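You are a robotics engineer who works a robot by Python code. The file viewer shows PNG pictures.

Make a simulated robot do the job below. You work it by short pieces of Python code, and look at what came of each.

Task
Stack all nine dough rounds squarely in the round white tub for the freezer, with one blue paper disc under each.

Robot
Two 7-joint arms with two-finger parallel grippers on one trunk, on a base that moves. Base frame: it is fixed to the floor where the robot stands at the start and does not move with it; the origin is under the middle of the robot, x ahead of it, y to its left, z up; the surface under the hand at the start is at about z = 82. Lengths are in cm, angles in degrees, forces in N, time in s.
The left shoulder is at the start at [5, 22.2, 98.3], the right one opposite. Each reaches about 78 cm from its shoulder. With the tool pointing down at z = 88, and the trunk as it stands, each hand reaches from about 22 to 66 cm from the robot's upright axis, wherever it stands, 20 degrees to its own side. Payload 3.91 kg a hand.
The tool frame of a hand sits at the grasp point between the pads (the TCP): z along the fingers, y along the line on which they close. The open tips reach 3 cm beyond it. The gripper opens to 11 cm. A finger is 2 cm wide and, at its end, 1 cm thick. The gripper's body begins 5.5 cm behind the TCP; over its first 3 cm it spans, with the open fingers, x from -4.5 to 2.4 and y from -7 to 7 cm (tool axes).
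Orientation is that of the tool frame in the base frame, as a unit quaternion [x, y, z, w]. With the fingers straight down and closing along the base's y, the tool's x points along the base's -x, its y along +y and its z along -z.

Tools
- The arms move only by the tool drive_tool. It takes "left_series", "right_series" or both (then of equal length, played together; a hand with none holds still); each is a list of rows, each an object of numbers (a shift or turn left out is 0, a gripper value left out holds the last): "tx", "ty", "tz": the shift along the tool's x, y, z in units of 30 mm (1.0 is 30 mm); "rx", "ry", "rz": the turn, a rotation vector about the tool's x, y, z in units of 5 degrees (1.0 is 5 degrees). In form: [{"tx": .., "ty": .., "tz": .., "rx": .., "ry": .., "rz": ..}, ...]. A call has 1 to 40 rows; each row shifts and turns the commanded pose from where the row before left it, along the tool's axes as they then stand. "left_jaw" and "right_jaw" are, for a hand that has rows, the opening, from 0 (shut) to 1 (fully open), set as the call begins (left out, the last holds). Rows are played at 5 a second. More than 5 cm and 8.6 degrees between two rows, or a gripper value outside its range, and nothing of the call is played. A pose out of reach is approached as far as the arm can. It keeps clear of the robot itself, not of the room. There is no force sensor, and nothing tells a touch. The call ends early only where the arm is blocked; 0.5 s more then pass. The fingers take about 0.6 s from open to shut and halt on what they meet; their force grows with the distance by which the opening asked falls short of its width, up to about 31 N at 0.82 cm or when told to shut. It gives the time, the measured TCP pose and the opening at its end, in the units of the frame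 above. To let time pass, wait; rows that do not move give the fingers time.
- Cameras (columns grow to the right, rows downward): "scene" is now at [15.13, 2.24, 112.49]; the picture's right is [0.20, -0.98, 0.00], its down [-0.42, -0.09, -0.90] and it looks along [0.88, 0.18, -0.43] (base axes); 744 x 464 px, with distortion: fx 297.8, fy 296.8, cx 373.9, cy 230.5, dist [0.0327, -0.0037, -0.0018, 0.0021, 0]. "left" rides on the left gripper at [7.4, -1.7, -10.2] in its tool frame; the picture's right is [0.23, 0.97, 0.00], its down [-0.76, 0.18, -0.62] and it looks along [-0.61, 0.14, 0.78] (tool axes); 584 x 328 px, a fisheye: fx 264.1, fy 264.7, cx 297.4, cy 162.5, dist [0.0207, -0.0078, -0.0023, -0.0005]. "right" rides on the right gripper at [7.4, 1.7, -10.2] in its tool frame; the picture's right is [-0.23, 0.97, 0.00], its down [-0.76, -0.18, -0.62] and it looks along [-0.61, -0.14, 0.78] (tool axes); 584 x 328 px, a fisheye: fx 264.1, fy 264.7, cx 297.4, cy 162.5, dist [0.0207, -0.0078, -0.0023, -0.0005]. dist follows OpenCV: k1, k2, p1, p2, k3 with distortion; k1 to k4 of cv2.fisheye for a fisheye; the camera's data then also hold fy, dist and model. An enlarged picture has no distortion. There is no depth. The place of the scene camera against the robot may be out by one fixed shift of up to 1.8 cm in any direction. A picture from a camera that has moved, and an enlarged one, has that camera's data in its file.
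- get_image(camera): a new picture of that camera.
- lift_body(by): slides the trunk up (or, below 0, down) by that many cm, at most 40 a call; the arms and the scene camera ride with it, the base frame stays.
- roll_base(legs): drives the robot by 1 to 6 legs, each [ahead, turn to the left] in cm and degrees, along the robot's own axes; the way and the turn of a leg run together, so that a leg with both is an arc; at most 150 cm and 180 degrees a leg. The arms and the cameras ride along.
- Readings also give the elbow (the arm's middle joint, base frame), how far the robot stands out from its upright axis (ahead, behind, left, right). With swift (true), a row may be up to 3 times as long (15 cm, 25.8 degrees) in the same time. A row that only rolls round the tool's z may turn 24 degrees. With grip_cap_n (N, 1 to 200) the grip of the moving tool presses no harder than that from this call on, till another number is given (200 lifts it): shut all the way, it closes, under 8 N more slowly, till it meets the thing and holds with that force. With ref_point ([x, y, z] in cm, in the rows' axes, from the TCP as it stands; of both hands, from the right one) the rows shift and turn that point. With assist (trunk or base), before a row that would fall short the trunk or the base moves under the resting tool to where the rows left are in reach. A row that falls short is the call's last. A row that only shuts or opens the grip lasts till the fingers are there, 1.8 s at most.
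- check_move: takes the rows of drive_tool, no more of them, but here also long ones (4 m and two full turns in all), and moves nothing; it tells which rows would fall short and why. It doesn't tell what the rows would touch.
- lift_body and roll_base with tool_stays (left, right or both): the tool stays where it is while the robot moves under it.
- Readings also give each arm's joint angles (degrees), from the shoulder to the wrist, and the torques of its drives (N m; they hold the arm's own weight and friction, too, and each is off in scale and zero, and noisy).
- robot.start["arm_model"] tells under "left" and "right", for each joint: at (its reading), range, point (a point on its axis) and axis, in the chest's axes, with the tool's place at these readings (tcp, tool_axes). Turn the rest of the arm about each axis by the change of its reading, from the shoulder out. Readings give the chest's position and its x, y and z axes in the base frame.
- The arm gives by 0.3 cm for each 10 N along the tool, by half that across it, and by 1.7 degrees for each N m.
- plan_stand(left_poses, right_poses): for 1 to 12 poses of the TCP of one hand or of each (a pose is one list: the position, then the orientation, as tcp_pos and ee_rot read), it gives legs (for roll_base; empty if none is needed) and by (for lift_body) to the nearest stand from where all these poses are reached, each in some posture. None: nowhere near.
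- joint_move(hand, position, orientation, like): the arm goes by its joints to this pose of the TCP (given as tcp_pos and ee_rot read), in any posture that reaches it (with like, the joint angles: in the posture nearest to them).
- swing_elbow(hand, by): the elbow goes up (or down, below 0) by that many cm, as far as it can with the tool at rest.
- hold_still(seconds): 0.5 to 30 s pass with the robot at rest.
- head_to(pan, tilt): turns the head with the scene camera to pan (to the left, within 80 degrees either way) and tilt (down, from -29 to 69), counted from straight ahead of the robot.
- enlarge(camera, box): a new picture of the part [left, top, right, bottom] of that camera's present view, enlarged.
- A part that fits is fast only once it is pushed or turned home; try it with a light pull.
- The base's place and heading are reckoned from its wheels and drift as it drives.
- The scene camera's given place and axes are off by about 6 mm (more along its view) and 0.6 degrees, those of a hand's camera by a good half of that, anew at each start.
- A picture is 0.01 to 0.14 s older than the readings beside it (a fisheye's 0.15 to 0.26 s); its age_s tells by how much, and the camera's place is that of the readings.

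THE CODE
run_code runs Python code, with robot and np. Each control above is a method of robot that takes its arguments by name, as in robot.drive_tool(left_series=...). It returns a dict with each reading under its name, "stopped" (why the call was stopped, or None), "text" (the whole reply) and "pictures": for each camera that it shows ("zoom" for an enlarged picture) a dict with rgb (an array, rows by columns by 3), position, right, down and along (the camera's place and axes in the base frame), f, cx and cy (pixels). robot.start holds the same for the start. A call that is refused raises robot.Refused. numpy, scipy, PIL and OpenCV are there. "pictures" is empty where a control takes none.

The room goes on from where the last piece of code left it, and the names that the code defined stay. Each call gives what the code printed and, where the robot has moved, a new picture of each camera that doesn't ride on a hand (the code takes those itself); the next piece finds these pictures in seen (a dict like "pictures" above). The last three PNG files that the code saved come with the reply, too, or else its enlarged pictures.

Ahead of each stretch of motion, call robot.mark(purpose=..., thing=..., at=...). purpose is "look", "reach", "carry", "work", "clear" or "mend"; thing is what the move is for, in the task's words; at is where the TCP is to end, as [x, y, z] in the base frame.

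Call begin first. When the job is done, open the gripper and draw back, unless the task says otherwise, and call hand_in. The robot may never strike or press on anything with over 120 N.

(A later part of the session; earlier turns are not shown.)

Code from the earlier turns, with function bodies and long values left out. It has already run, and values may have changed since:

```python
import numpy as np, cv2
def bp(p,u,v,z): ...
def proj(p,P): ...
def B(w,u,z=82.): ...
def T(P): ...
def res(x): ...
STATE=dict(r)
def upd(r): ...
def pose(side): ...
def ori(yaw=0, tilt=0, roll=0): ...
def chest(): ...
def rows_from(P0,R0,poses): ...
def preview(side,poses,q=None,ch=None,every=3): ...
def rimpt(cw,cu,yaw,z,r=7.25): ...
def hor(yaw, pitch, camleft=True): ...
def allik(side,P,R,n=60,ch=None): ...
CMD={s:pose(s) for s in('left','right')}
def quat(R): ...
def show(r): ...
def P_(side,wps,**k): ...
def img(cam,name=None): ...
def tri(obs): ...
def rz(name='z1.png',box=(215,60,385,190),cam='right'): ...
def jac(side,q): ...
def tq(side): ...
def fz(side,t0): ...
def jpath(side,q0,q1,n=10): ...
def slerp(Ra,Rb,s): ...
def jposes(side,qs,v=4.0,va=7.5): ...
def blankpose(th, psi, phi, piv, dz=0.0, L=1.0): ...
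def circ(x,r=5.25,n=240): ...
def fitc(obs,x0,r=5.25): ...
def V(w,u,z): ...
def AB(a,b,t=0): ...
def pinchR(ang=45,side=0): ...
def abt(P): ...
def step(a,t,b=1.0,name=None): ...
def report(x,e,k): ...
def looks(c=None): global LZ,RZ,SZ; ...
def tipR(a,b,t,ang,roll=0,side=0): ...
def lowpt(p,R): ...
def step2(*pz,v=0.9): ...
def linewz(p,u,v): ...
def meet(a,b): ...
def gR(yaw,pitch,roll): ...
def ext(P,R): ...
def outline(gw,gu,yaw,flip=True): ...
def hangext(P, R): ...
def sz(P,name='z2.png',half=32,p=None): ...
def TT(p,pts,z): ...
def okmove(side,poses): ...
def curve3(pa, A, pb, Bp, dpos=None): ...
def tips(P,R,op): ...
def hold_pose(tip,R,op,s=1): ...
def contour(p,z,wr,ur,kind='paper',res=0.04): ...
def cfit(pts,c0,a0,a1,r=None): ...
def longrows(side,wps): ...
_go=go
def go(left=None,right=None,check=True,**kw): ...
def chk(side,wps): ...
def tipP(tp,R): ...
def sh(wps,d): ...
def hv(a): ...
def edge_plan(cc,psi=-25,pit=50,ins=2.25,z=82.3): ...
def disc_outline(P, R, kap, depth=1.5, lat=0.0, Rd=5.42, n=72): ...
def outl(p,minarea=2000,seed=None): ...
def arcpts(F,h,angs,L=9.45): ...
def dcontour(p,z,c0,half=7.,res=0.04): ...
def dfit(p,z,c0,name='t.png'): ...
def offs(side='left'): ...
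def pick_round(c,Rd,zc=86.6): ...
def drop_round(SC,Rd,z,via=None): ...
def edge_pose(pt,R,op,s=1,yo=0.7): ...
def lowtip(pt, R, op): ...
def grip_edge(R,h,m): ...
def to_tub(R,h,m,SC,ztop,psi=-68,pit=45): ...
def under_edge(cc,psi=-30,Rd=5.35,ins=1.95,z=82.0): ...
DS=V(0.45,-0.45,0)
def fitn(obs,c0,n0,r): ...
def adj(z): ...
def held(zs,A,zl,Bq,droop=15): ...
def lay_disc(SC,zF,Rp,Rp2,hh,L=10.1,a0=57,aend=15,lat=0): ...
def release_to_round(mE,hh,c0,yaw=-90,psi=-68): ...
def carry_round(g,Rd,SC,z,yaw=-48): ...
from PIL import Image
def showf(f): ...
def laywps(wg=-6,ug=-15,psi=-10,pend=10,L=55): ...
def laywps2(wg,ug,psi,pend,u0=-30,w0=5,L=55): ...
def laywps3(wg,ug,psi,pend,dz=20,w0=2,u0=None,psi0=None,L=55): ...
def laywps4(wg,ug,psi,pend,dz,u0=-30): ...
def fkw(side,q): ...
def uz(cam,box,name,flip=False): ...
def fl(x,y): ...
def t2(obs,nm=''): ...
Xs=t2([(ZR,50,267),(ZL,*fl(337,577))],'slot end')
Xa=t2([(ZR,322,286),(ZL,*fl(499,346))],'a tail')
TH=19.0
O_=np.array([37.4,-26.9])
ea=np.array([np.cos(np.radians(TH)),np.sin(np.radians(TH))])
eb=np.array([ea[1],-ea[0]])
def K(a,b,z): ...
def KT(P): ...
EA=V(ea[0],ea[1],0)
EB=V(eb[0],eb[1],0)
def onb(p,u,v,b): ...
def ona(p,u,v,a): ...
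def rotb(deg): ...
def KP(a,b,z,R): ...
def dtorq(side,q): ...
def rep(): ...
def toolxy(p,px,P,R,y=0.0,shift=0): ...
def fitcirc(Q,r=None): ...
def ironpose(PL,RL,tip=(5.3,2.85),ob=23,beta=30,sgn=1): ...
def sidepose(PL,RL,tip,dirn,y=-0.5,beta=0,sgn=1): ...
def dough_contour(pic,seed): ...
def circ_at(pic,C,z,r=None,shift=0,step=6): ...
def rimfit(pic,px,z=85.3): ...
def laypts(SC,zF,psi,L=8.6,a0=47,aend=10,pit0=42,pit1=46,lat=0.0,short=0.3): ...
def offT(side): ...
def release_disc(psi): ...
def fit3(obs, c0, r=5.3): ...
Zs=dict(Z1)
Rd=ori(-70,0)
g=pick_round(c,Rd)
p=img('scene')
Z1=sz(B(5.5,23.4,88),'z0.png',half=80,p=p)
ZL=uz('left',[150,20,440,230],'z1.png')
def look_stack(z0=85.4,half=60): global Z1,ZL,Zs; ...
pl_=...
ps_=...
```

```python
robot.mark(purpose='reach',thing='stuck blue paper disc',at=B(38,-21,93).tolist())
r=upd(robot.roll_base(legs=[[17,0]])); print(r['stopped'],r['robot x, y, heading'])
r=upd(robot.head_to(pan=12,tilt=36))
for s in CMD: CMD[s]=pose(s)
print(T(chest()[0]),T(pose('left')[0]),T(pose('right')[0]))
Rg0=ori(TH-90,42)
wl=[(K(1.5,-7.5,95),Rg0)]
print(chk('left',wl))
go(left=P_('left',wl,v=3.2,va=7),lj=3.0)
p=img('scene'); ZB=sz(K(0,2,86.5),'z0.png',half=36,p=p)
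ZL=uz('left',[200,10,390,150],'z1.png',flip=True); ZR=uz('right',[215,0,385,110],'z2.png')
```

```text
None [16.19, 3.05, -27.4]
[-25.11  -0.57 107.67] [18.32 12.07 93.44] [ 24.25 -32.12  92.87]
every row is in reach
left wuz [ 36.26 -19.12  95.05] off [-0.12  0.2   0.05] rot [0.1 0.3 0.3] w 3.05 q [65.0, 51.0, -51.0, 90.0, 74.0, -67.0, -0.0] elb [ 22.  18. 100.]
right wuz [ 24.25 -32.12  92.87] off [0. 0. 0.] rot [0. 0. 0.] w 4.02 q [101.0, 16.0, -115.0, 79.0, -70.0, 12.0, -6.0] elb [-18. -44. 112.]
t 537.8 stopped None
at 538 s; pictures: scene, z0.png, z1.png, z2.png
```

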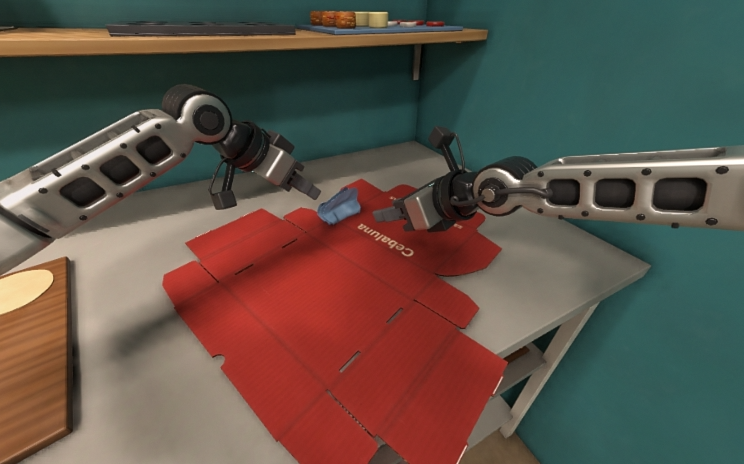

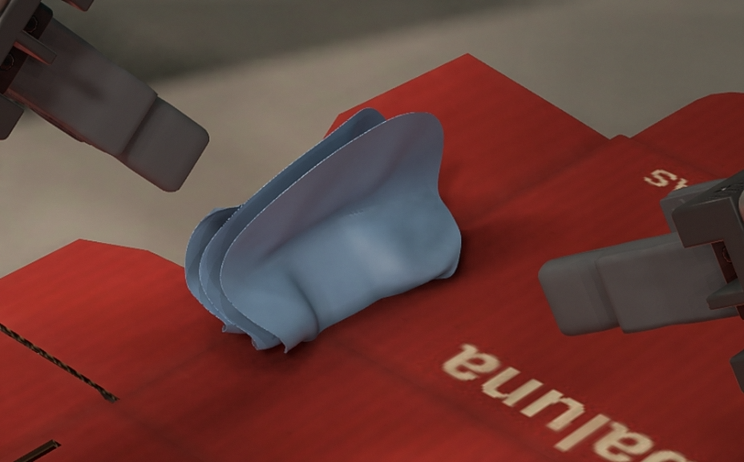

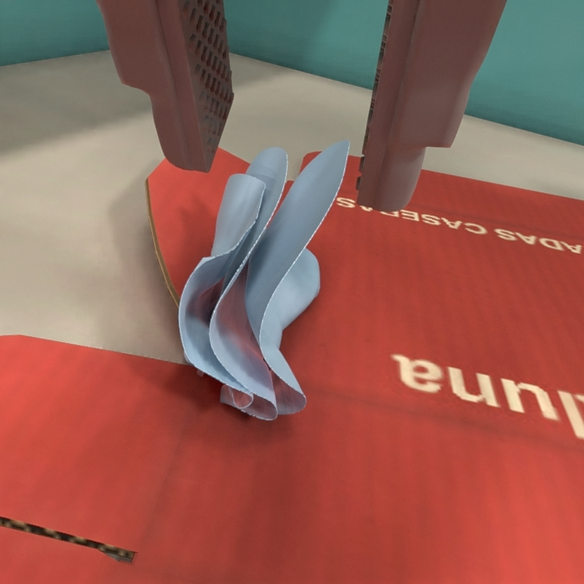

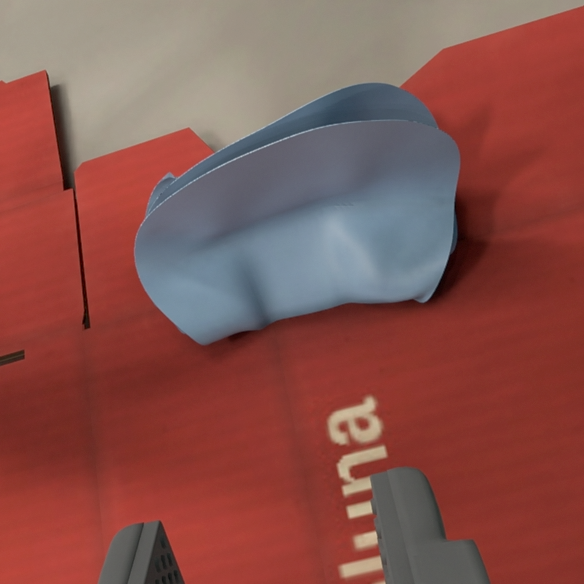

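```python
Xs2=t2([(ZR,87,327),(ZL,*fl(134,556))],'slot end'); Xa2=t2([(ZR,373,398),(ZL,*fl(394,355))],'a tail')
print('was',T(Xs),T(Xa))
d0=T(Xa)-T(Xs); d1=T(Xa2)-T(Xs2); dth=np.degrees(np.arctan2(d1[1],d1[0])-np.arctan2(d0[1],d0[0])); print('turn',dth)
def setframe(Xs2,Xa2):
    global TH,O_,ea,eb,EA,EB
    d1=T(Xa2)-T(Xs2); dth=np.degrees(np.arctan2(d1[1],d1[0])-np.arctan2(d0[1],d0[0]))
    Rm=np.array([[np.cos(np.radians(dth)),-np.sin(np.radians(dth))],[np.sin(np.radians(dth)),np.cos(np.radians(dth))]])
    m0=(T(Xs)+T(Xa))[:2]/2; m1=(T(Xs2)+T(Xa2))[:2]/2
    O_=m1+Rm@(np.array([37.4,-26.9])-m0); TH=19+dth
    ea=np.array([np.cos(np.radians(TH)),np.sin(np.radians(TH))]); eb=np.array([ea[1],-ea[0]]); EA=V(*ea,0); EB=V(*eb,0)
    print('O',O_,'TH',TH)
setframe(Xs2,Xa2)
def epi(pa,pxa,pb,curve):
    # point pxa in pa against a polyline in pb: best triangulation
    best=None; C=np.array(curve,float)
    for i in range(len(C)-1):
        for s in np.linspace(0,1,21):
            q=C[i]*(1-s)+C[i+1]*s; X,e=tri([(pa,*pxa),(pb,*q)]); e=np.abs(np.array(e)).sum()
            if best is None or e<best[0]: best=(e,X)
    return best[1],round(best[0],1)
e9L=[fl(*x) for x in [(305,400),(285,378),(262,345),(265,315),(290,270),(320,225),(343,175),(349,143),(335,143),(305,175)]]
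for px in [(160,305),(137,255),(150,215),(200,177),(260,147),(330,126),(390,120),(440,128),(459,155)]:
    X,e=epi(ZR,px,ZL,e9L); print('9',px,KT(X),e)
e8L=[fl(*x) for x in [(275,400),(250,388),(215,360),(211,320),(230,280),(260,235),(283,195),(287,155),(275,148),(255,160)]]
for px in [(170,185),(250,140),(320,100),(370,84),(410,93)]:
    X,e=epi(ZR,px,ZL,e8L); print('8',px,KT(X),e)
```

```text
slot end [ 38.21 -19.25  82.79] [[0.1, -0.8], [-0.6, -1.4]]
a tail [ 35.88 -30.7   82.79] [[0.5, -1.9], [-1.0, -1.6]]
was [ 35.16 -20.12  83.22] [ 32.71 -31.65  83.02]
turn 0.4696798075550589
O [ 40.52 -25.96] TH 19.46967980755506
9 (160, 305) [-2.55 -3.41 85.45] 0.7
9 (137, 255) [-1.73 -3.64 86.81] 0.2
9 (150, 215) [-2.14 -2.65 88.37] 0.6
9 (200, 177) [-2.8  -0.8  89.61] 1.0
9 (260, 147) [-3.01  0.99 90.14] 0.7
9 (330, 126) [-2.06  2.91 89.48] 0.1
9 (390, 120) [-2.91  4.43 89.82] 0.0
9 (440, 128) [-1.96  5.92 88.48] 0.5
9 (459, 155) [-2.95  6.25 88.31] 0.4
8 (170, 185) [-0.74 -2.04 88.04] 0.5
8 (250, 140) [-1.23  0.67 89.11] 0.6
8 (320, 100) [-0.95  2.79 89.44] 1.1
8 (370, 84) [ 0.1   4.3  88.76] 0.0
8 (410, 93) [-0.54  5.34 88.64] 0.2
at 538 s; pictures: none, as the robot has not moved
```

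```python
Rg=rotb(-16)@ori(TH-90,42); print(np.round([Rg[:,2]@EA,Rg[:,2]@EB,Rg[2,2]],2))
Rs=gR(TH,32,90)
g9=KP(-2.35,3.2,86.9,Rg); pre=(g9[0]-4.8*Rg[:,2],Rg)
stop=KP(-10.0,1.2,84.6,Rs)
print(chk('left',[pre,g9,KP(-6,2,95,Rg0)]),chk('right',[stop]))
pl=P_('left',[pre],v=2,va=5); pr=P_('right',[stop],n=len(pl))
go(left=pl,right=pr,lj=2.1,rj=4.0)
ZL=uz('left',[200,20,390,150],'z1.png',flip=True); ZR=uz('right',[200,0,390,130],'z2.png')
```

```text
[ 0.2   0.67 -0.71]
every row is in reach every row is in reach
left wuz [ 35.91 -25.27  92.64] off [-0.21  0.11  0.17] rot [ 0.   0.1 -0.1] w 2.13 q [68.0, 41.0, -59.0, 88.0, 51.0, -66.0, 6.0] elb [22. 13. 99.]
right wuz [ 28.97 -31.4   86.19] off [-0.13 -0.13  0.  ] rot [-0.1  0.   0. ] w 4.02 q [84.0, 6.0, -105.0, 58.0, -67.0, 17.0, -23.0] elb [-14. -41. 104.]
t 539.8 stopped None
at 540 s; pictures: scene, z1.png, z2.png
```

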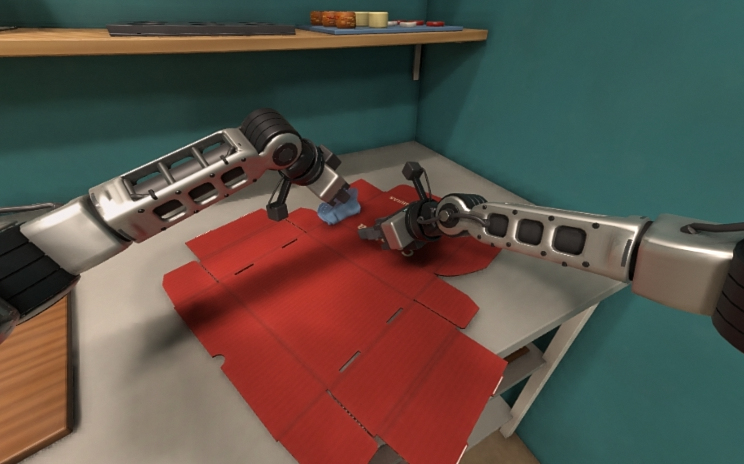

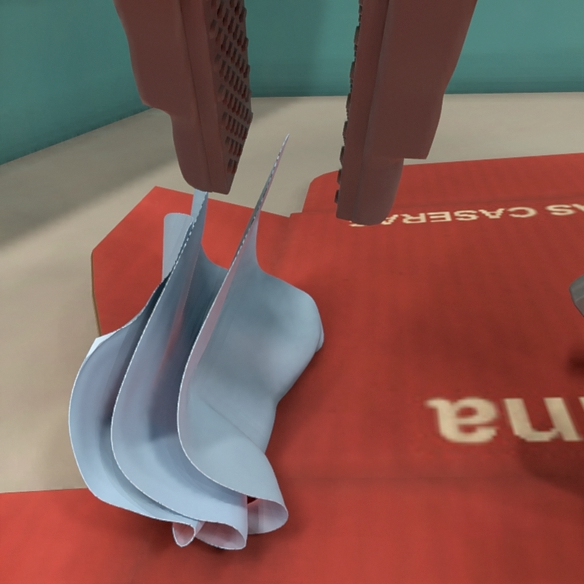

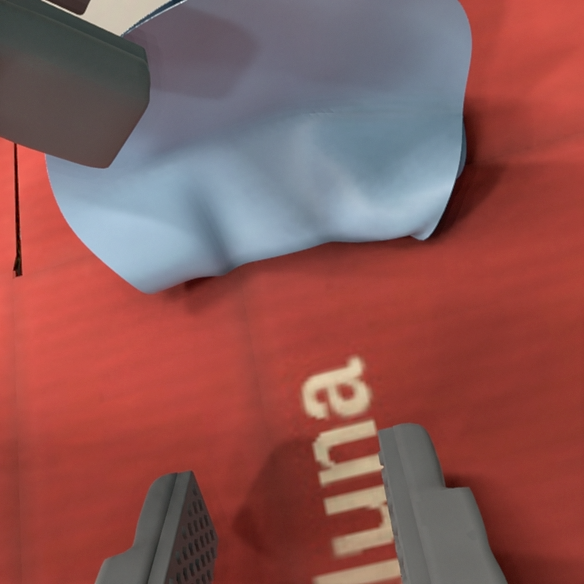

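```python
yl=Rg[:,1]
pre2=(pre[0]-0.55*yl,Rg); g9b=(g9[0]-0.1*yl,Rg)
go(left=P_('left',[(pre2[0]+0.3*Rg[:,2],Rg),(pre2[0]+2*Rg[:,2],Rg),g9b],v=1.2,blend=0.3),quiet=True)
ZL=uz('left',[200,10,390,150],'z2.png',flip=True)
go(left=[CMD['left']]*2,lj=0,quiet=True); print(STATE['left_width'])
ZL=uz('left',[200,10,390,150],'z1.png',flip=True)
```

```text
0.19
at 547 s; pictures: scene, z2.png, z1.png
```

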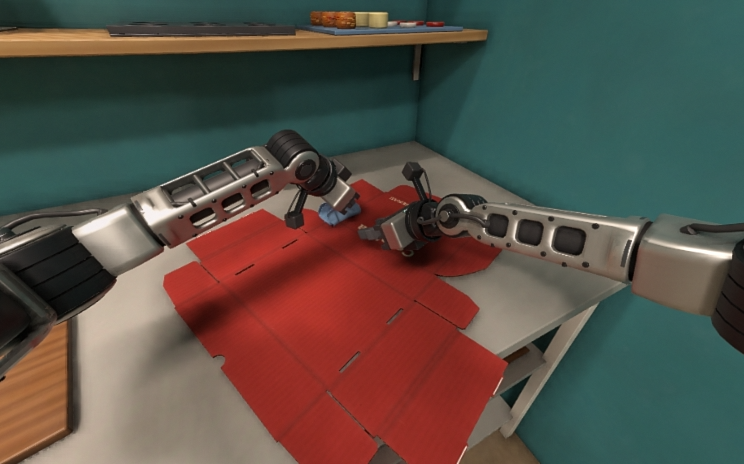

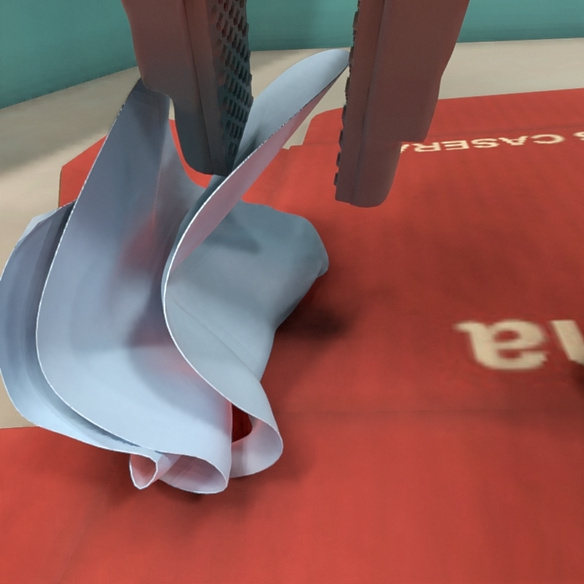

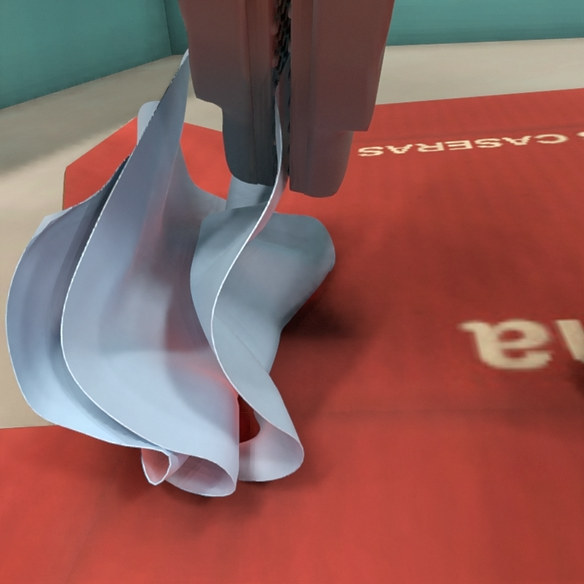

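```python
T0l=tq('left'); T0r=tq('right')
robot.mark(purpose='mend',thing='stuck blue paper disc',at=KP(-6,2.8,96,Rg0)[0].tolist())
go(left=P_('left',[KP(-3.3,3.0,88.3,rotb(-10)@Rg0),KP(-7.3,2.9,88.6,rotb(-5)@Rg0),KP(-6.6,2.9,89.4,Rg0)],v=1.0,va=4,blend=1),quiet=True); rep()
ZL=uz('left',[200,0,390,150],'z1.png',flip=True); ZR=uz('right',[200,0,390,130],'z2.png')
```

```text
L tip [-6.93  2.83 89.25] off [-0.34 -0.05 -0.14] w 0.17 F [-0.1  0.7 -2.2] | R off [-0.08 -0.11  0.13] F [ 1.3 -0.   1.5]
at 549 s; pictures: scene, z1.png, z2.png
```

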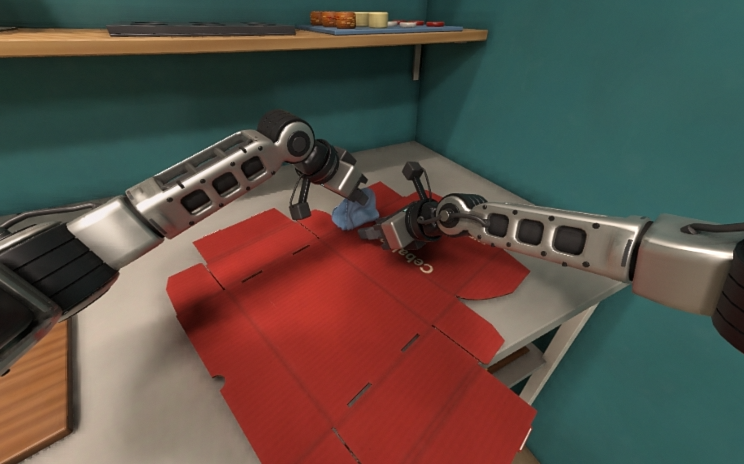

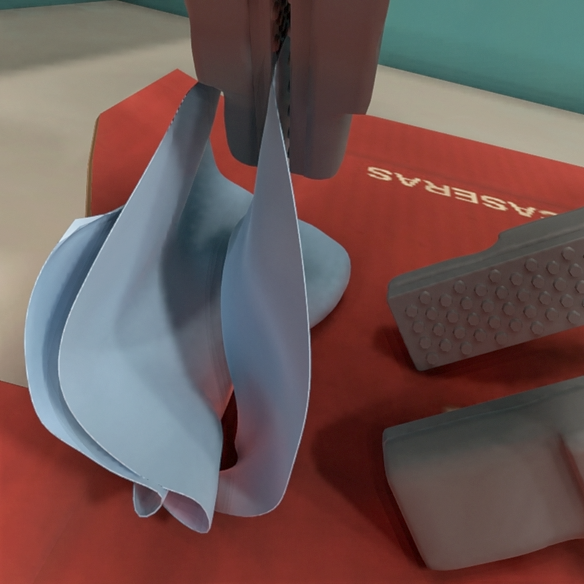

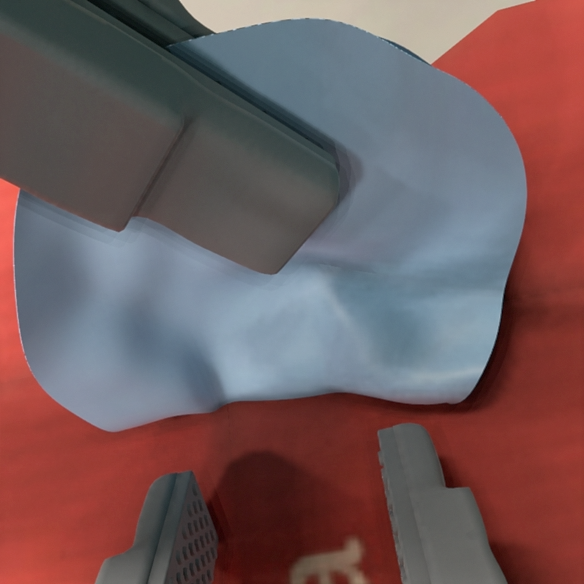

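```python
zs=84.6; z=89.4; peak=0
for k in range(6):
    z+=0.8; zs-=0.5
    pl=P_('left',[KP(-6.2,2.7,z,Rg0)],v=0.45)
    go(left=pl,right=P_('right',[KP(-10,1.2,zs,Rs)],n=len(pl)),quiet=True); rep()
    F=np.linalg.norm(fz('left',T0l)); peak=max(peak,F)
    if F>31 or (peak>8 and F<4): break
ZL=uz('left',[200,0,390,150],'z1.png',flip=True); ZR=uz('right',[200,0,390,130],'z2.png')
```

```text
L tip [-6.35  2.51 90.05] off [-0.21  0.11 -0.14] w 0.17 F [-0.2  0.8 -6.5] | R off [-0.2   0.01  0.34] F [4.2 0.5 3.9]
L tip [-6.28  2.54 91.15] off [-0.13  0.11  0.16] w 0.17 F [-0.9  1.8 -6.4] | R off [-0.1  -0.09  0.54] F [3.  0.1 5. ]
L tip [-6.36  2.58 91.9 ] off [-0.2   0.04  0.11] w 0.16 F [-0.4  1.4 -6.4] | R off [-0.24 -0.27  0.51] F [-0.  -0.2  6.1]
L tip [-6.54  2.61 92.71] off [-0.35 -0.01  0.1 ] w 0.03 F [ 0.8 -0.8 -0.9] | R off [-0.19 -0.12  0.64] F [ 2.3 -0.1  5.5]
L tip [-6.27  2.78 93.32] off [-0.03 -0.08 -0.09] w 0.03 F [-1.3  1.9 -0.3] | R off [-0.16 -0.02  1.02] F [ 2.3  0.1 10.5]
L tip [-6.53  2.65 94.18] off [-0.32 -0.05 -0.03] w 0.03 F [-0.7 -0.2 -1. ] | R off [0.01 0.03 1.48] F [ 6.  -0.  15.3]
at 557 s; pictures: scene, z1.png, z2.png
```

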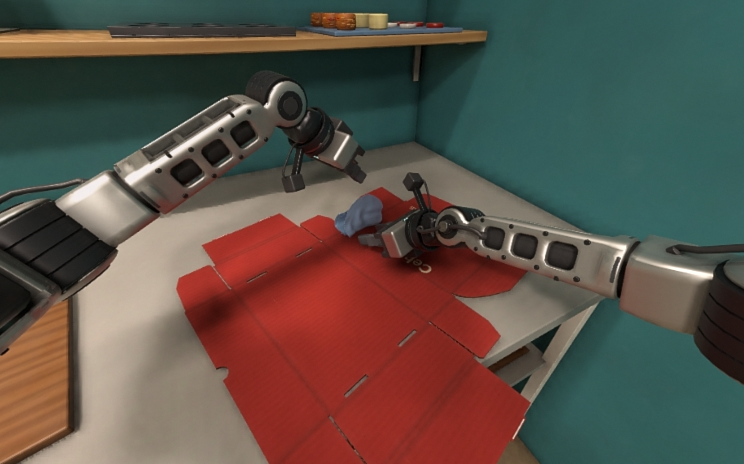

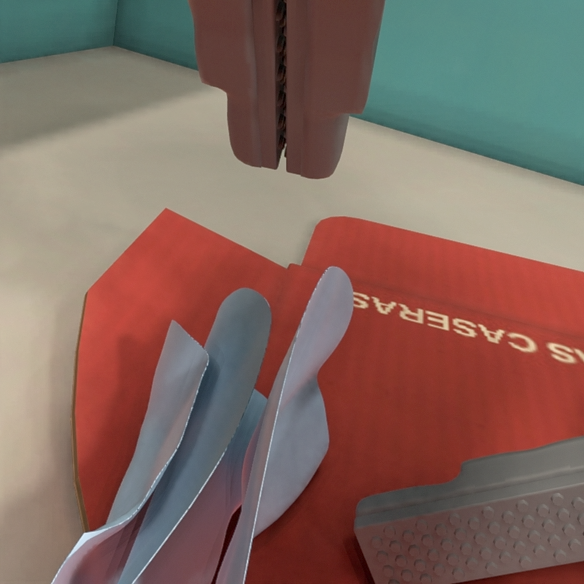

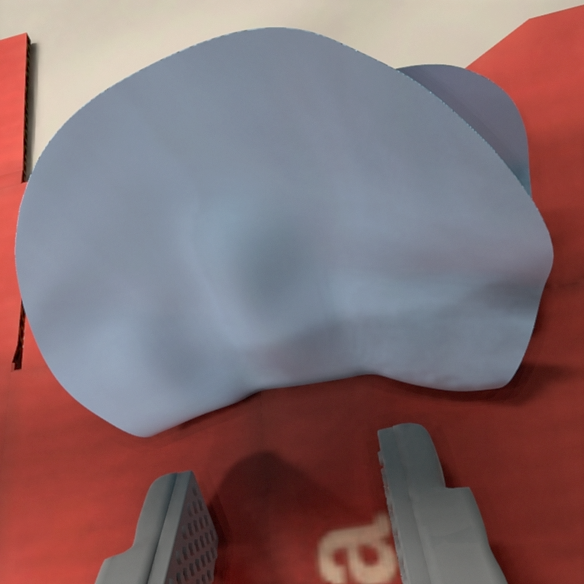

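```python
e9L=[fl(*x) for x in [(245,583),(255,500),(272,420),(290,360),(308,305),(328,268),(340,268),(352,290),(350,320),(330,355),(318,380),(328,420),(327,450)]]
for px in [(17,230),(50,140),(110,85),(190,43),(270,28),(340,43),(420,83),(490,150),(540,215)]:
    X,e=epi(ZR,px,ZL,e9L); print('9',px,KT(X),e)
e8L=[fl(*x) for x in [(150,583),(200,485),(240,420),(262,350),(270,310),(258,291),(240,288)]]
for px in [(410,67),(450,65),(500,85),(525,130)]:
    X,e=epi(ZR,px,ZL,e8L); print('8',px,KT(X),e)
for px in [(145,436),(255,392),(370,374),(505,386)]: print('root',KT(bp(ZR,*px,83.0)))
```

```text
9 (17, 230) [-7.59 -2.03 88.88] 0.4
9 (50, 140) [-7.58 -0.76 90.07] 0.4
9 (110, 85) [-8.63  0.68 91.12] 0.2
9 (190, 43) [-8.58  1.77 91.28] 0.3
9 (270, 28) [-7.99  2.72 90.86] 0.6
9 (340, 43) [-8.34  3.55 90.66] 0.3
9 (420, 83) [-8.48  4.51 89.99] 0.5
9 (490, 150) [-8.79  5.41 89.01] 0.5
9 (540, 215) [-7.51  6.75 86.44] 0.9
8 (410, 67) [-6.38  4.7  88.86] 0.8
8 (450, 65) [-5.93  5.43 88.43] 0.1
8 (500, 85) [-6.04  6.26 87.94] 0.3
8 (525, 130) [-6.47  6.64 87.34] 0.2
root [-7.75 -2.32 83.  ]
root [-7.2   0.53 83.  ]
root [-7.43  3.3  83.  ]
root [-8.57  6.17 83.  ]
at 557 s; pictures: none, as the robot has not moved
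```

```python
Rg=rotb(-6)@Rg0
wl=[KP(-8.3,3.0,93.0,Rg),KP(-8.15,3.1,87.6,Rg)]
pl=P_('left',wl,v=1.2,blend=0.8); pr=P_('right',[KP(-10.8,1.2,84.5,Rs)],n=6)
robot.mark(purpose='mend',thing='stuck blue paper disc',at=wl[-1][0].tolist())
go(left=pl,right=pr,lj=2.5,cap=200,quiet=True); print(STATE['time_s'])
ZL=uz('left',[200,10,390,150],'z2.png',flip=True)
go(left=[CMD['left']]*2,lj=0,cap=200,quiet=True); print(STATE['left_width'],STATE['time_s'])
ZL=uz('left',[200,10,390,150],'z1.png',flip=True)
```

```text
559.5
0.0 560.3
at 560 s; pictures: scene, z2.png, z1.png
```

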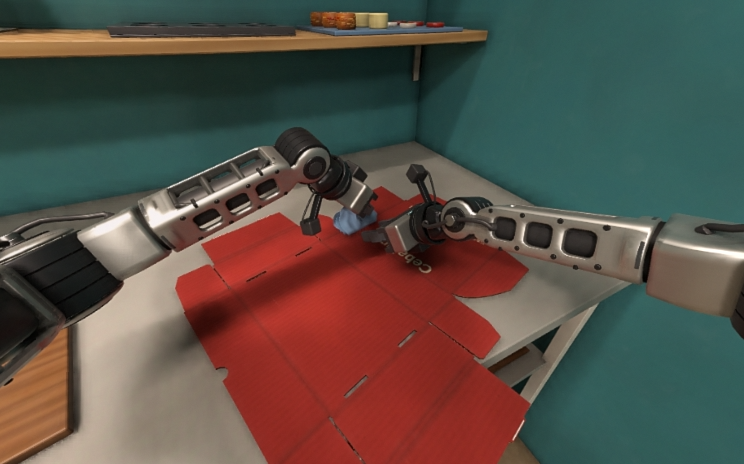

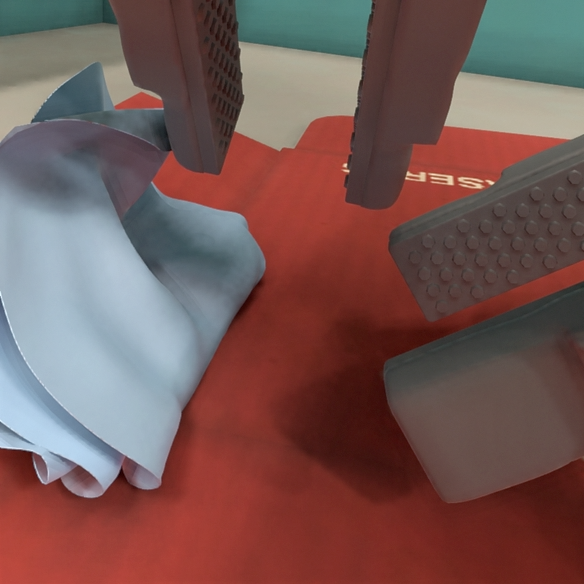

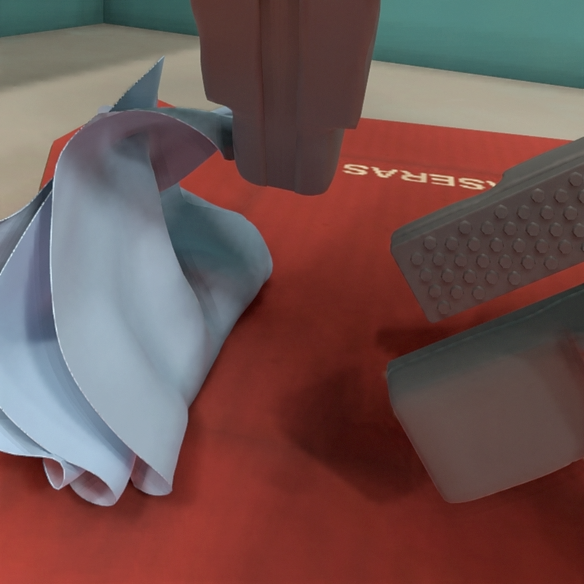

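```python
wl=[KP(-8.6,2.0,89.5,Rg),KP(-7.0,-1.2,93.0,Rg0)]
go(left=P_('left',wl,v=1.3,blend=1),quiet=True)
ZL=uz('left',[190,0,400,160],'z1.png',flip=True); ZR=uz('right',[200,0,390,130],'z2.png')
```

```text
at 562 s; pictures: scene, z1.png, z2.png
```

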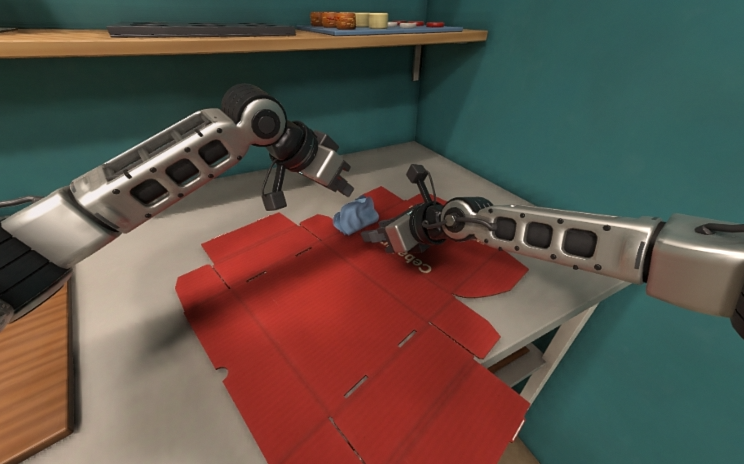

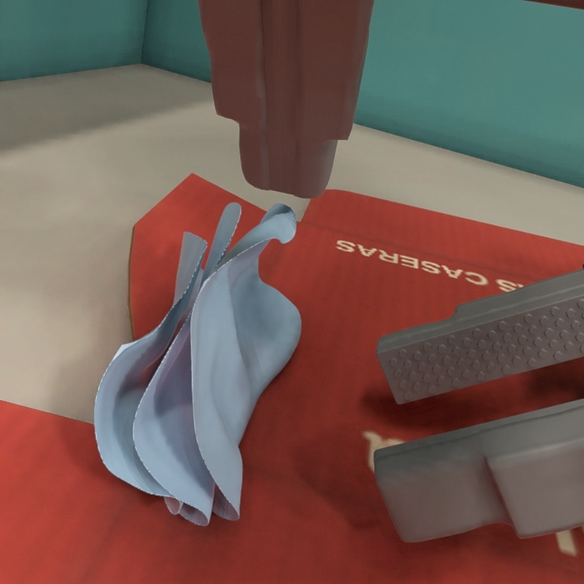

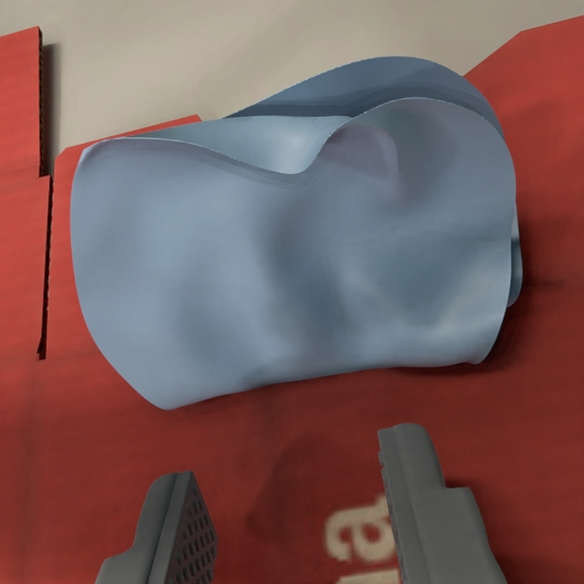

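```python
e9L=[fl(*x) for x in [(238,515),(215,485),(197,440),(191,380),(194,310),(208,278),(245,250),(275,238),(287,243),(296,232),(293,212),(280,205)]]
for px in [(120,370),(85,310),(71,220),(82,155),(130,137),(190,147),(250,165),(305,173),(330,135),(400,98),(470,107)]:
    X,e=epi(ZR,px,ZL,e9L); print('9',px,KT(X),e)
e8L=[fl(*x) for x in [(205,520),(165,490),(137,450),(135,415),(155,365),(180,325),(205,280),(230,245),(241,215),(235,202),(222,212)]]
for px in [(235,113),(290,85),(350,62),(400,57),(450,70),(490,108)]:
    X,e=epi(ZR,px,ZL,e8L); print('8',px,KT(X),e)
for px in [(135,415),(155,365),(180,325)]: print('8 left',[onb(ZL,*fl(*px),b) for b in (-3,-2,-1)])
for px in [(165,408),(300,380),(400,366),(480,362)]: print('root',KT(bp(ZR,*px,83.4)))
Xs2=t2([(ZR,42,357)]*1+[(img('scene'),*proj(img('scene'),Xs2)[0])],'dummy') if False else None
print(KT(np.array(ZL['position'])))
```

```text
9 (120, 370) [-7.15 -2.83 84.86] 0.8
9 (85, 310) [-6.41 -3.03 86.24] 0.3
9 (71, 220) [-5.77 -2.39 88.05] 1.2
9 (82, 155) [-5.58 -1.56 89.15] 0.3
9 (130, 137) [-5.71 -0.5  89.31] 0.0
9 (190, 147) [-7.42  0.84 90.04] 0.0
9 (250, 165) [-4.97  1.45 87.53] 0.6
9 (305, 173) [-4.71  2.55 86.79] 0.9
9 (330, 135) [-7.29  3.16 89.47] 0.4
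9 (400, 98) [-6.73  4.46 89.37] 0.1
9 (470, 107) [-6.66  5.7  88.81] 0.6
8 (235, 113) [-5.59  1.52 89.12] 0.3
8 (290, 85) [-5.54  2.64 89.3 ] 0.9
8 (350, 62) [-5.28  3.78 89.22] 0.0
8 (400, 57) [-5.04  4.73 88.89] 0.1
8 (450, 70) [-4.95  5.69 88.33] 0.3
8 (490, 108) [-4.81  6.56 87.23] 0.5
8 left [array([-4.72, -3.  , 86.58]), array([-4.4 , -2.  , 85.66]), array([-4.08, -1.  , 84.74])]
8 left [array([-5.05, -3.  , 88.03]), array([-4.76, -2.  , 87.23]), array([-4.47, -1.  , 86.43])]
8 left [array([-5.52, -3.  , 89.21]), array([-5.26, -2.  , 88.51]), array([-5.01, -1.  , 87.8 ])]
root [-7.44 -2.25 83.4 ]
root [-7.52  1.42 83.4 ]
root [-7.77  3.96 83.4 ]
root [-8.17  5.86 83.4 ]
[ -8.67 -15.43  97.97]
at 562 s; pictures: none, as the robot has not moved
```

```python
Rh=ori(TH-90,54)
e0=KP(-7.1,-4.6,86.6,Rh)
print(chk('left',[e0,KP(-7.1,1.3,86.2,Rh),KP(-6.5,2,94,Rh)]), 'cam z',(e0[0]+Rh@np.array([7.4,-1.7,-10.2]))[2])
go(left=P_('left',[KP(-7.1,-4.8,91,slerp(Rg0,Rh,0.6)),e0],v=1.8,blend=1.5),lj=2.6,quiet=True)
P,R=pose('left'); print(KT(P+3*R[:,2]))
ZL=uz('left',[205,30,385,160],'z1.png',flip=True); ZR=uz('right',[170,0,360,130],'z2.png')
```

```text
every row is in reach cam z 88.37203957188602
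[-7.29 -4.58 86.57]
at 564 s; pictures: scene, z1.png, z2.png
```

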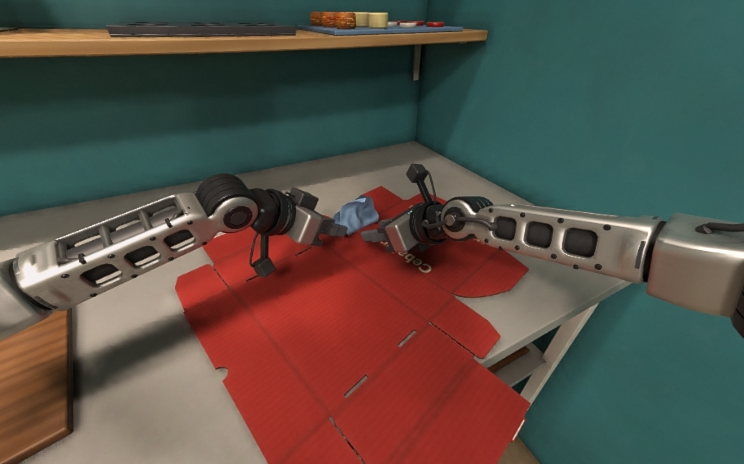

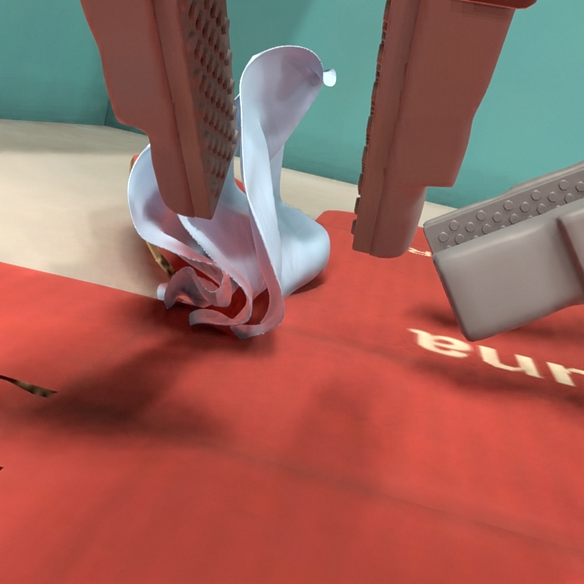

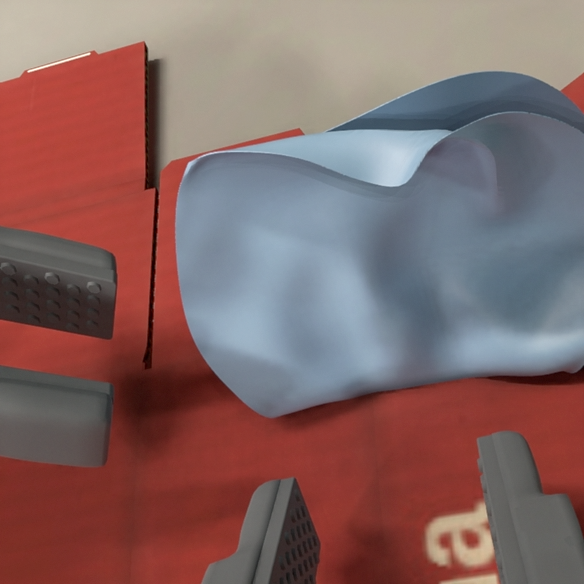

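```python
from PIL import ImageDraw
def drawtips(Z,poses,op,name,flip=True,cols=('yellow','lime','cyan','magenta')):
    a=np.clip(255*(Z['rgb']/255.)**0.8,0,255).astype(np.uint8)
    im=Image.fromarray(a); d=ImageDraw.Draw(im)
    for (Pp,Rp),col in zip(poses,cols):
        for s in (1,-1):
            q=[proj(Z,Pp+Rp@np.array([x,s*(op/2+y),3.0]))[0] for x,y in [(-1,0),(1,0),(1,1),(-1,1),(-1,0)]]
            d.line([tuple(x) for x in q],fill=col,width=1)
    if flip: im=im.rotate(180)
    im=im.resize((876,876),Image.LANCZOS); im.save(name)
P,R=pose('left')
drawtips(ZL,[(P,R),(P+1.8*EB,R),(P+3.2*EB,R),(P+5.8*EB-V(0,0,0.4),R)],2.6,'z1.png')
```

```text
at 564 s; pictures: z1.png
```

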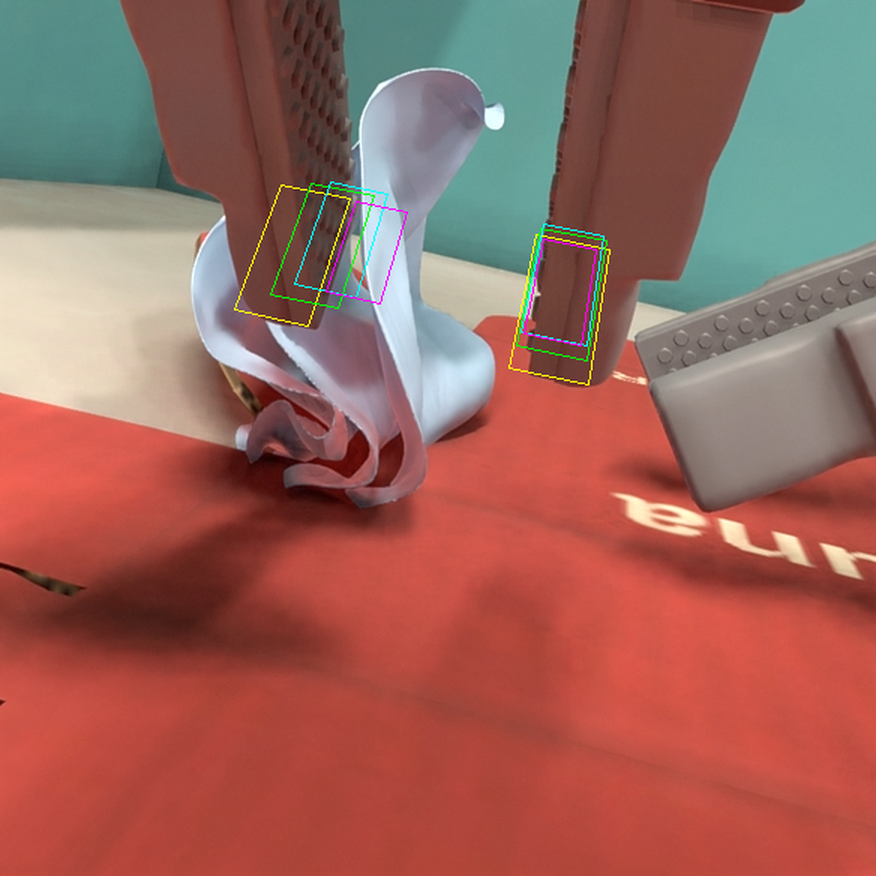

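```python
wl=[KP(-6.85,-3.9,86.6,Rh),KP(-6.85,-2.5,86.6,Rh),KP(-7.15,-1.3,86.55,Rh),KP(-7.2,1.3,86.3,Rh)]
go(left=P_('left',wl,v=0.8,blend=0.3),quiet=True)
P,R=pose('left'); print(KT(P+3*R[:,2]))
ZL=uz('left',[205,30,385,160],'z1.png',flip=True); ZR=uz('right',[190,0,380,130],'z2.png')
```

```text
[-7.25  1.26 86.25]
at 567 s; pictures: scene, z1.png, z2.png
```

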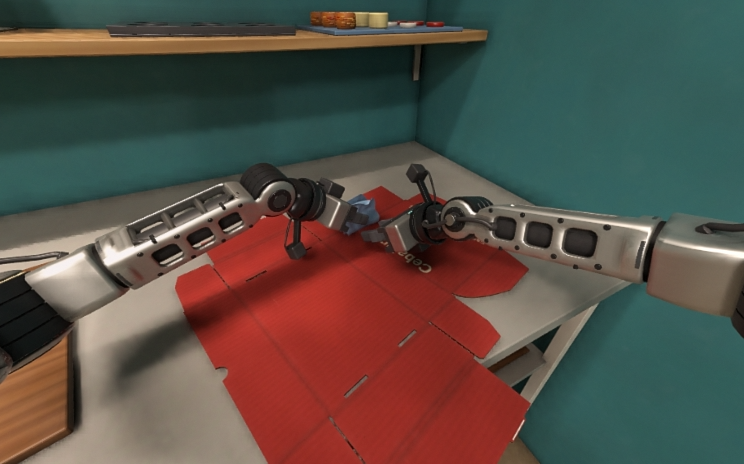

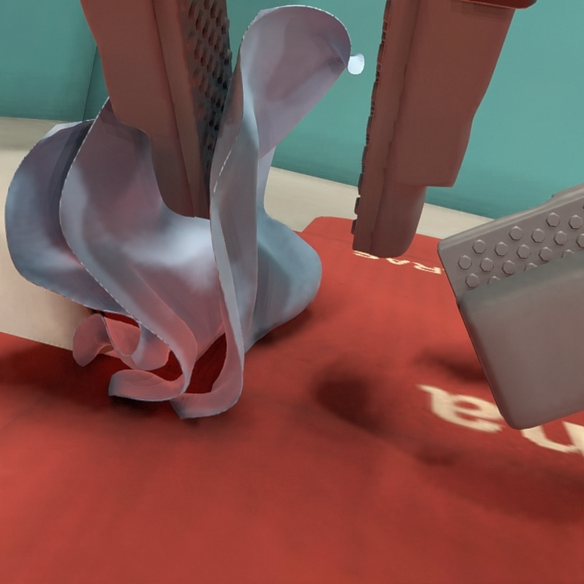

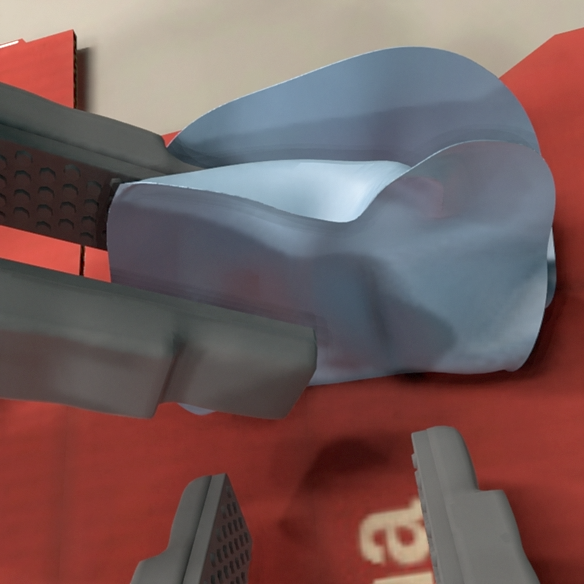

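```python
go(left=[CMD['left']]*2,lj=0,cap=200,quiet=True); print(STATE['left_width'])
T0l=tq('left'); T0r=tq('right')
def pull(a,b,z,zs,R,n=6,dz=0.8,dzs=0.5,Fmax=31,sa=-10.8,sb=1.2):
    peak=0
    for k in range(n):
        z+=dz; zs-=dzs*(k>0)
        pl=P_('left',[KP(a,b,z,R)],v=0.45)
        go(left=pl,right=P_('right',[KP(sa,sb,zs,Rs)],n=len(pl)),quiet=True); rep()
        F=np.linalg.norm(fz('left',T0l)); peak=max(peak,F)
        if F>Fmax or (peak>5.5 and F<3.5) or STATE['left_width']<0.07: break
    return z,zs
if STATE['left_width']>0.1:
    go(left=P_('left',[KP(-6.8,1.3,87.6,Rh)],v=0.7),quiet=True); rep()
    z,zs=pull(-6.8,1.3,87.6,84.5,Rh,n=5)
ZL=uz('left',[195,10,395,160],'z1.png',flip=True); ZR=uz('right',[190,0,380,130],'z2.png')
```

```text
0.14
L tip [-6.9   1.17 87.52] off [-0.13  0.08 -0.06] w 0.14 F [-0.9  1.  -0.6] | R off [-0.16 -0.12  0.03] F [ 0.1 -0.2  0.2]
L tip [-7.08  1.27 88.35] off [-0.26 -0.06 -0.04] w 0.14 F [ 0.6 -2.5 -4.7] | R off [-0.08 -0.21  0.35] F [1.9 0.2 2.6]
L tip [-6.89  1.21 88.77] off [-0.11  0.04 -0.4 ] w 0.14 F [  0.9   0.  -13.7] | R off [-0.07 -0.08  1.02] F [ 3.8  0.3 10.8]
L tip [-7.04  1.34 89.24] off [-0.19 -0.15 -0.71] w 0.14 F [  1.    1.5 -21.1] | R off [ 0.02 -0.19  1.84] F [ 1.6 -0.1 21.5]
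MISMATCH right time_s: 573.2
left_tcp_pos: [79.51, -9.77, 91.26]
left_ee_rot: [0.434, 0.786, -0.212, 0.386]
left_width: 0.15
left_joint angles: [59.3, 41.7, -53.2, 89.4, 59.7, -52.1, 8.6]
left_joint torques: [28.79, -0.26, 16.25, 9.62, -0.3, 5.96, 0.06]
left_elbow: [58.08, 27.62, 96.46]
right_tcp_pos: [75.48, -15.36, 86.96]
right_ee_rot: [0.828, 0.236, 0.489, -0.139]
right_width: 4.03
right_joint angles: [84.0, 
Traceback (most recent call last):
  File "code286", line 14, in <module>
    z,zs=pull(-6.8,1.3,87.6,84.5,Rh,n=5)
         ~~~~^^^^^^^^^^^^^^^^^^^^^^^^^^^
  File "code286", line 8, in pull
    go(left=pl,right=P_('right',[KP(sa,sb,zs,Rs)],n=len(pl)),quiet=True); rep()
    ~~^^^^^^^^^^^^^^^^^^^^^^^^^^^^^^^^^^^^^^^^^^^^^^^^^^^^^^^^^^^^^^^^^^
  File "code153", line 14, in go
    print('MISMATCH',s,r['text'][:400]); raise RuntimeError('mismatch')
                                         ^^^^^^^^^^^^^^^^^^^^^^^^^^^^^^
RuntimeError: mismatch
at 573 s; pictures: scene
```

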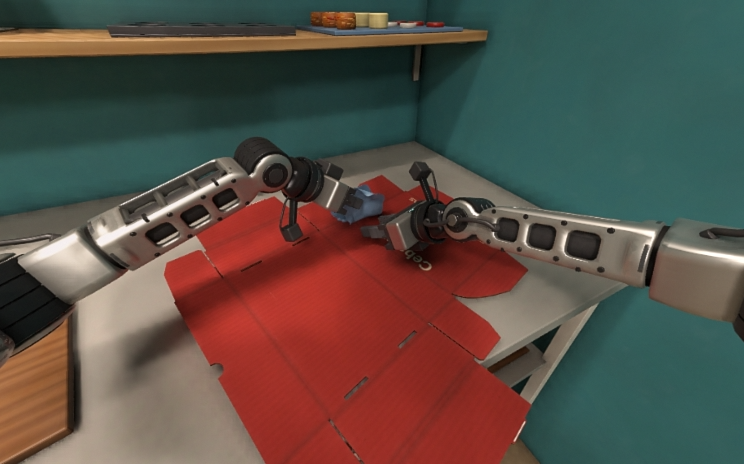

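```python
rep(); print(STATE['stopped'],KT(CMD['left'][0]+3*CMD['left'][1][:,2]),KT(CMD['right'][0]+3*CMD['right'][1][:,2]),KT(pose('right')[0]+3*pose('right')[1][:,2]))
ZL=uz('left',[195,10,395,160],'z1.png',flip=True); ZR=uz('right',[190,0,380,130],'z2.png')
```

```text
L tip [-6.99  1.08 89.42] off [-0.24  0.09 -1.3 ] w 0.15 F [  2.8   1.2 -28.4] | R off [-0.01 -0.1   2.37] F [ 1.7  0.4 29. ]
None [-6.8  1.3 90.8] [-10.8   1.2  83. ] [-10.76   1.31  85.51]
at 574 s; pictures: z1.png, z2.png
```

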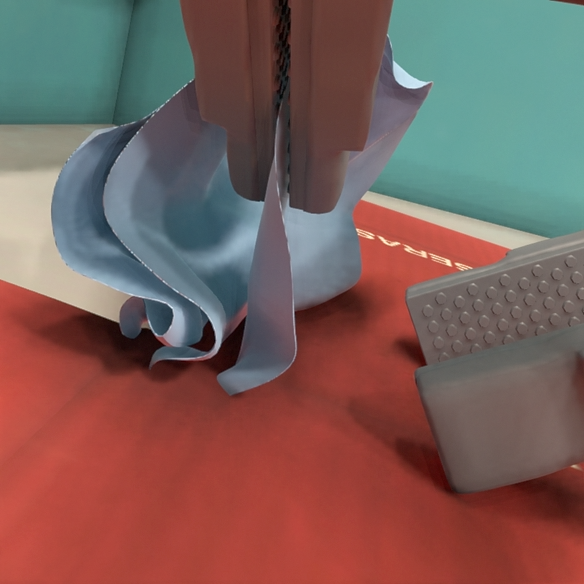

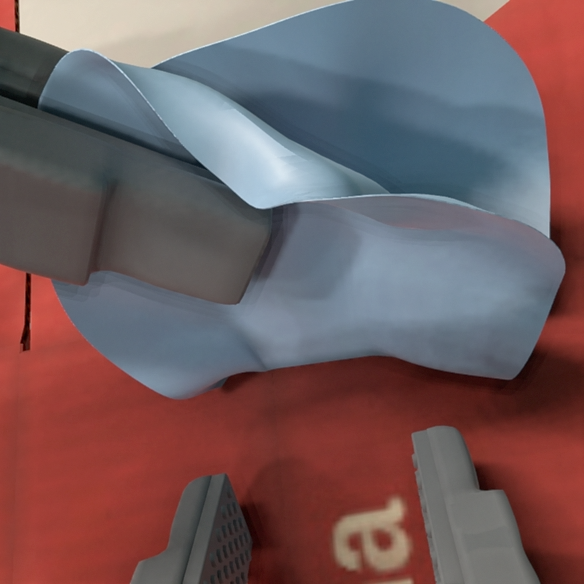

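```python
z=90.8
for k in range(4):
    z+=0.8
    _go(left=P_('left',[KP(-6.8,1.3,z,Rh)],v=0.45),quiet=True); rep()
    F=np.linalg.norm(fz('left',T0l))
    if STATE['stopped'] or F>40 or F<4 or STATE['left_width']<0.07: break
print(STATE['stopped'],STATE['left_joint torques'],STATE['right_joint torques'])
ZL=uz('left',[195,10,395,160],'z1.png',flip=True); ZR=uz('right',[190,0,380,130],'z2.png')
```

```text
L tip [-7.07  1.18 89.93] off [-0.27 -0.04 -1.58] w 0.14 F [  4.4  -0.7 -34. ] | R off [ 0.08 -0.17  2.65] F [ 5.1  0.7 32.1]
L tip [-6.98  1.   90.41] off [-0.25  0.15 -1.88] w 0.14 F [  3.6   1.6 -36.9] | R off [ 0.17 -0.23  2.91] F [ 4.6  0.6 35.7]
L tip [-6.92  1.15 90.96] off [-0.13  0.02 -2.12] w 0.14 F [  4.9   1.8 -41. ] | R off [ 0.05 -0.25  3.34] F [ 4.2 -0.3 39.9]
None [36.04, -1.37, 20.65, 12.31, -0.14, 7.95, 0.08] [-7.81, 1.23, -17.16, -0.43, -0.7, 6.76, -0.35]
at 577 s; pictures: scene, z1.png, z2.png
```

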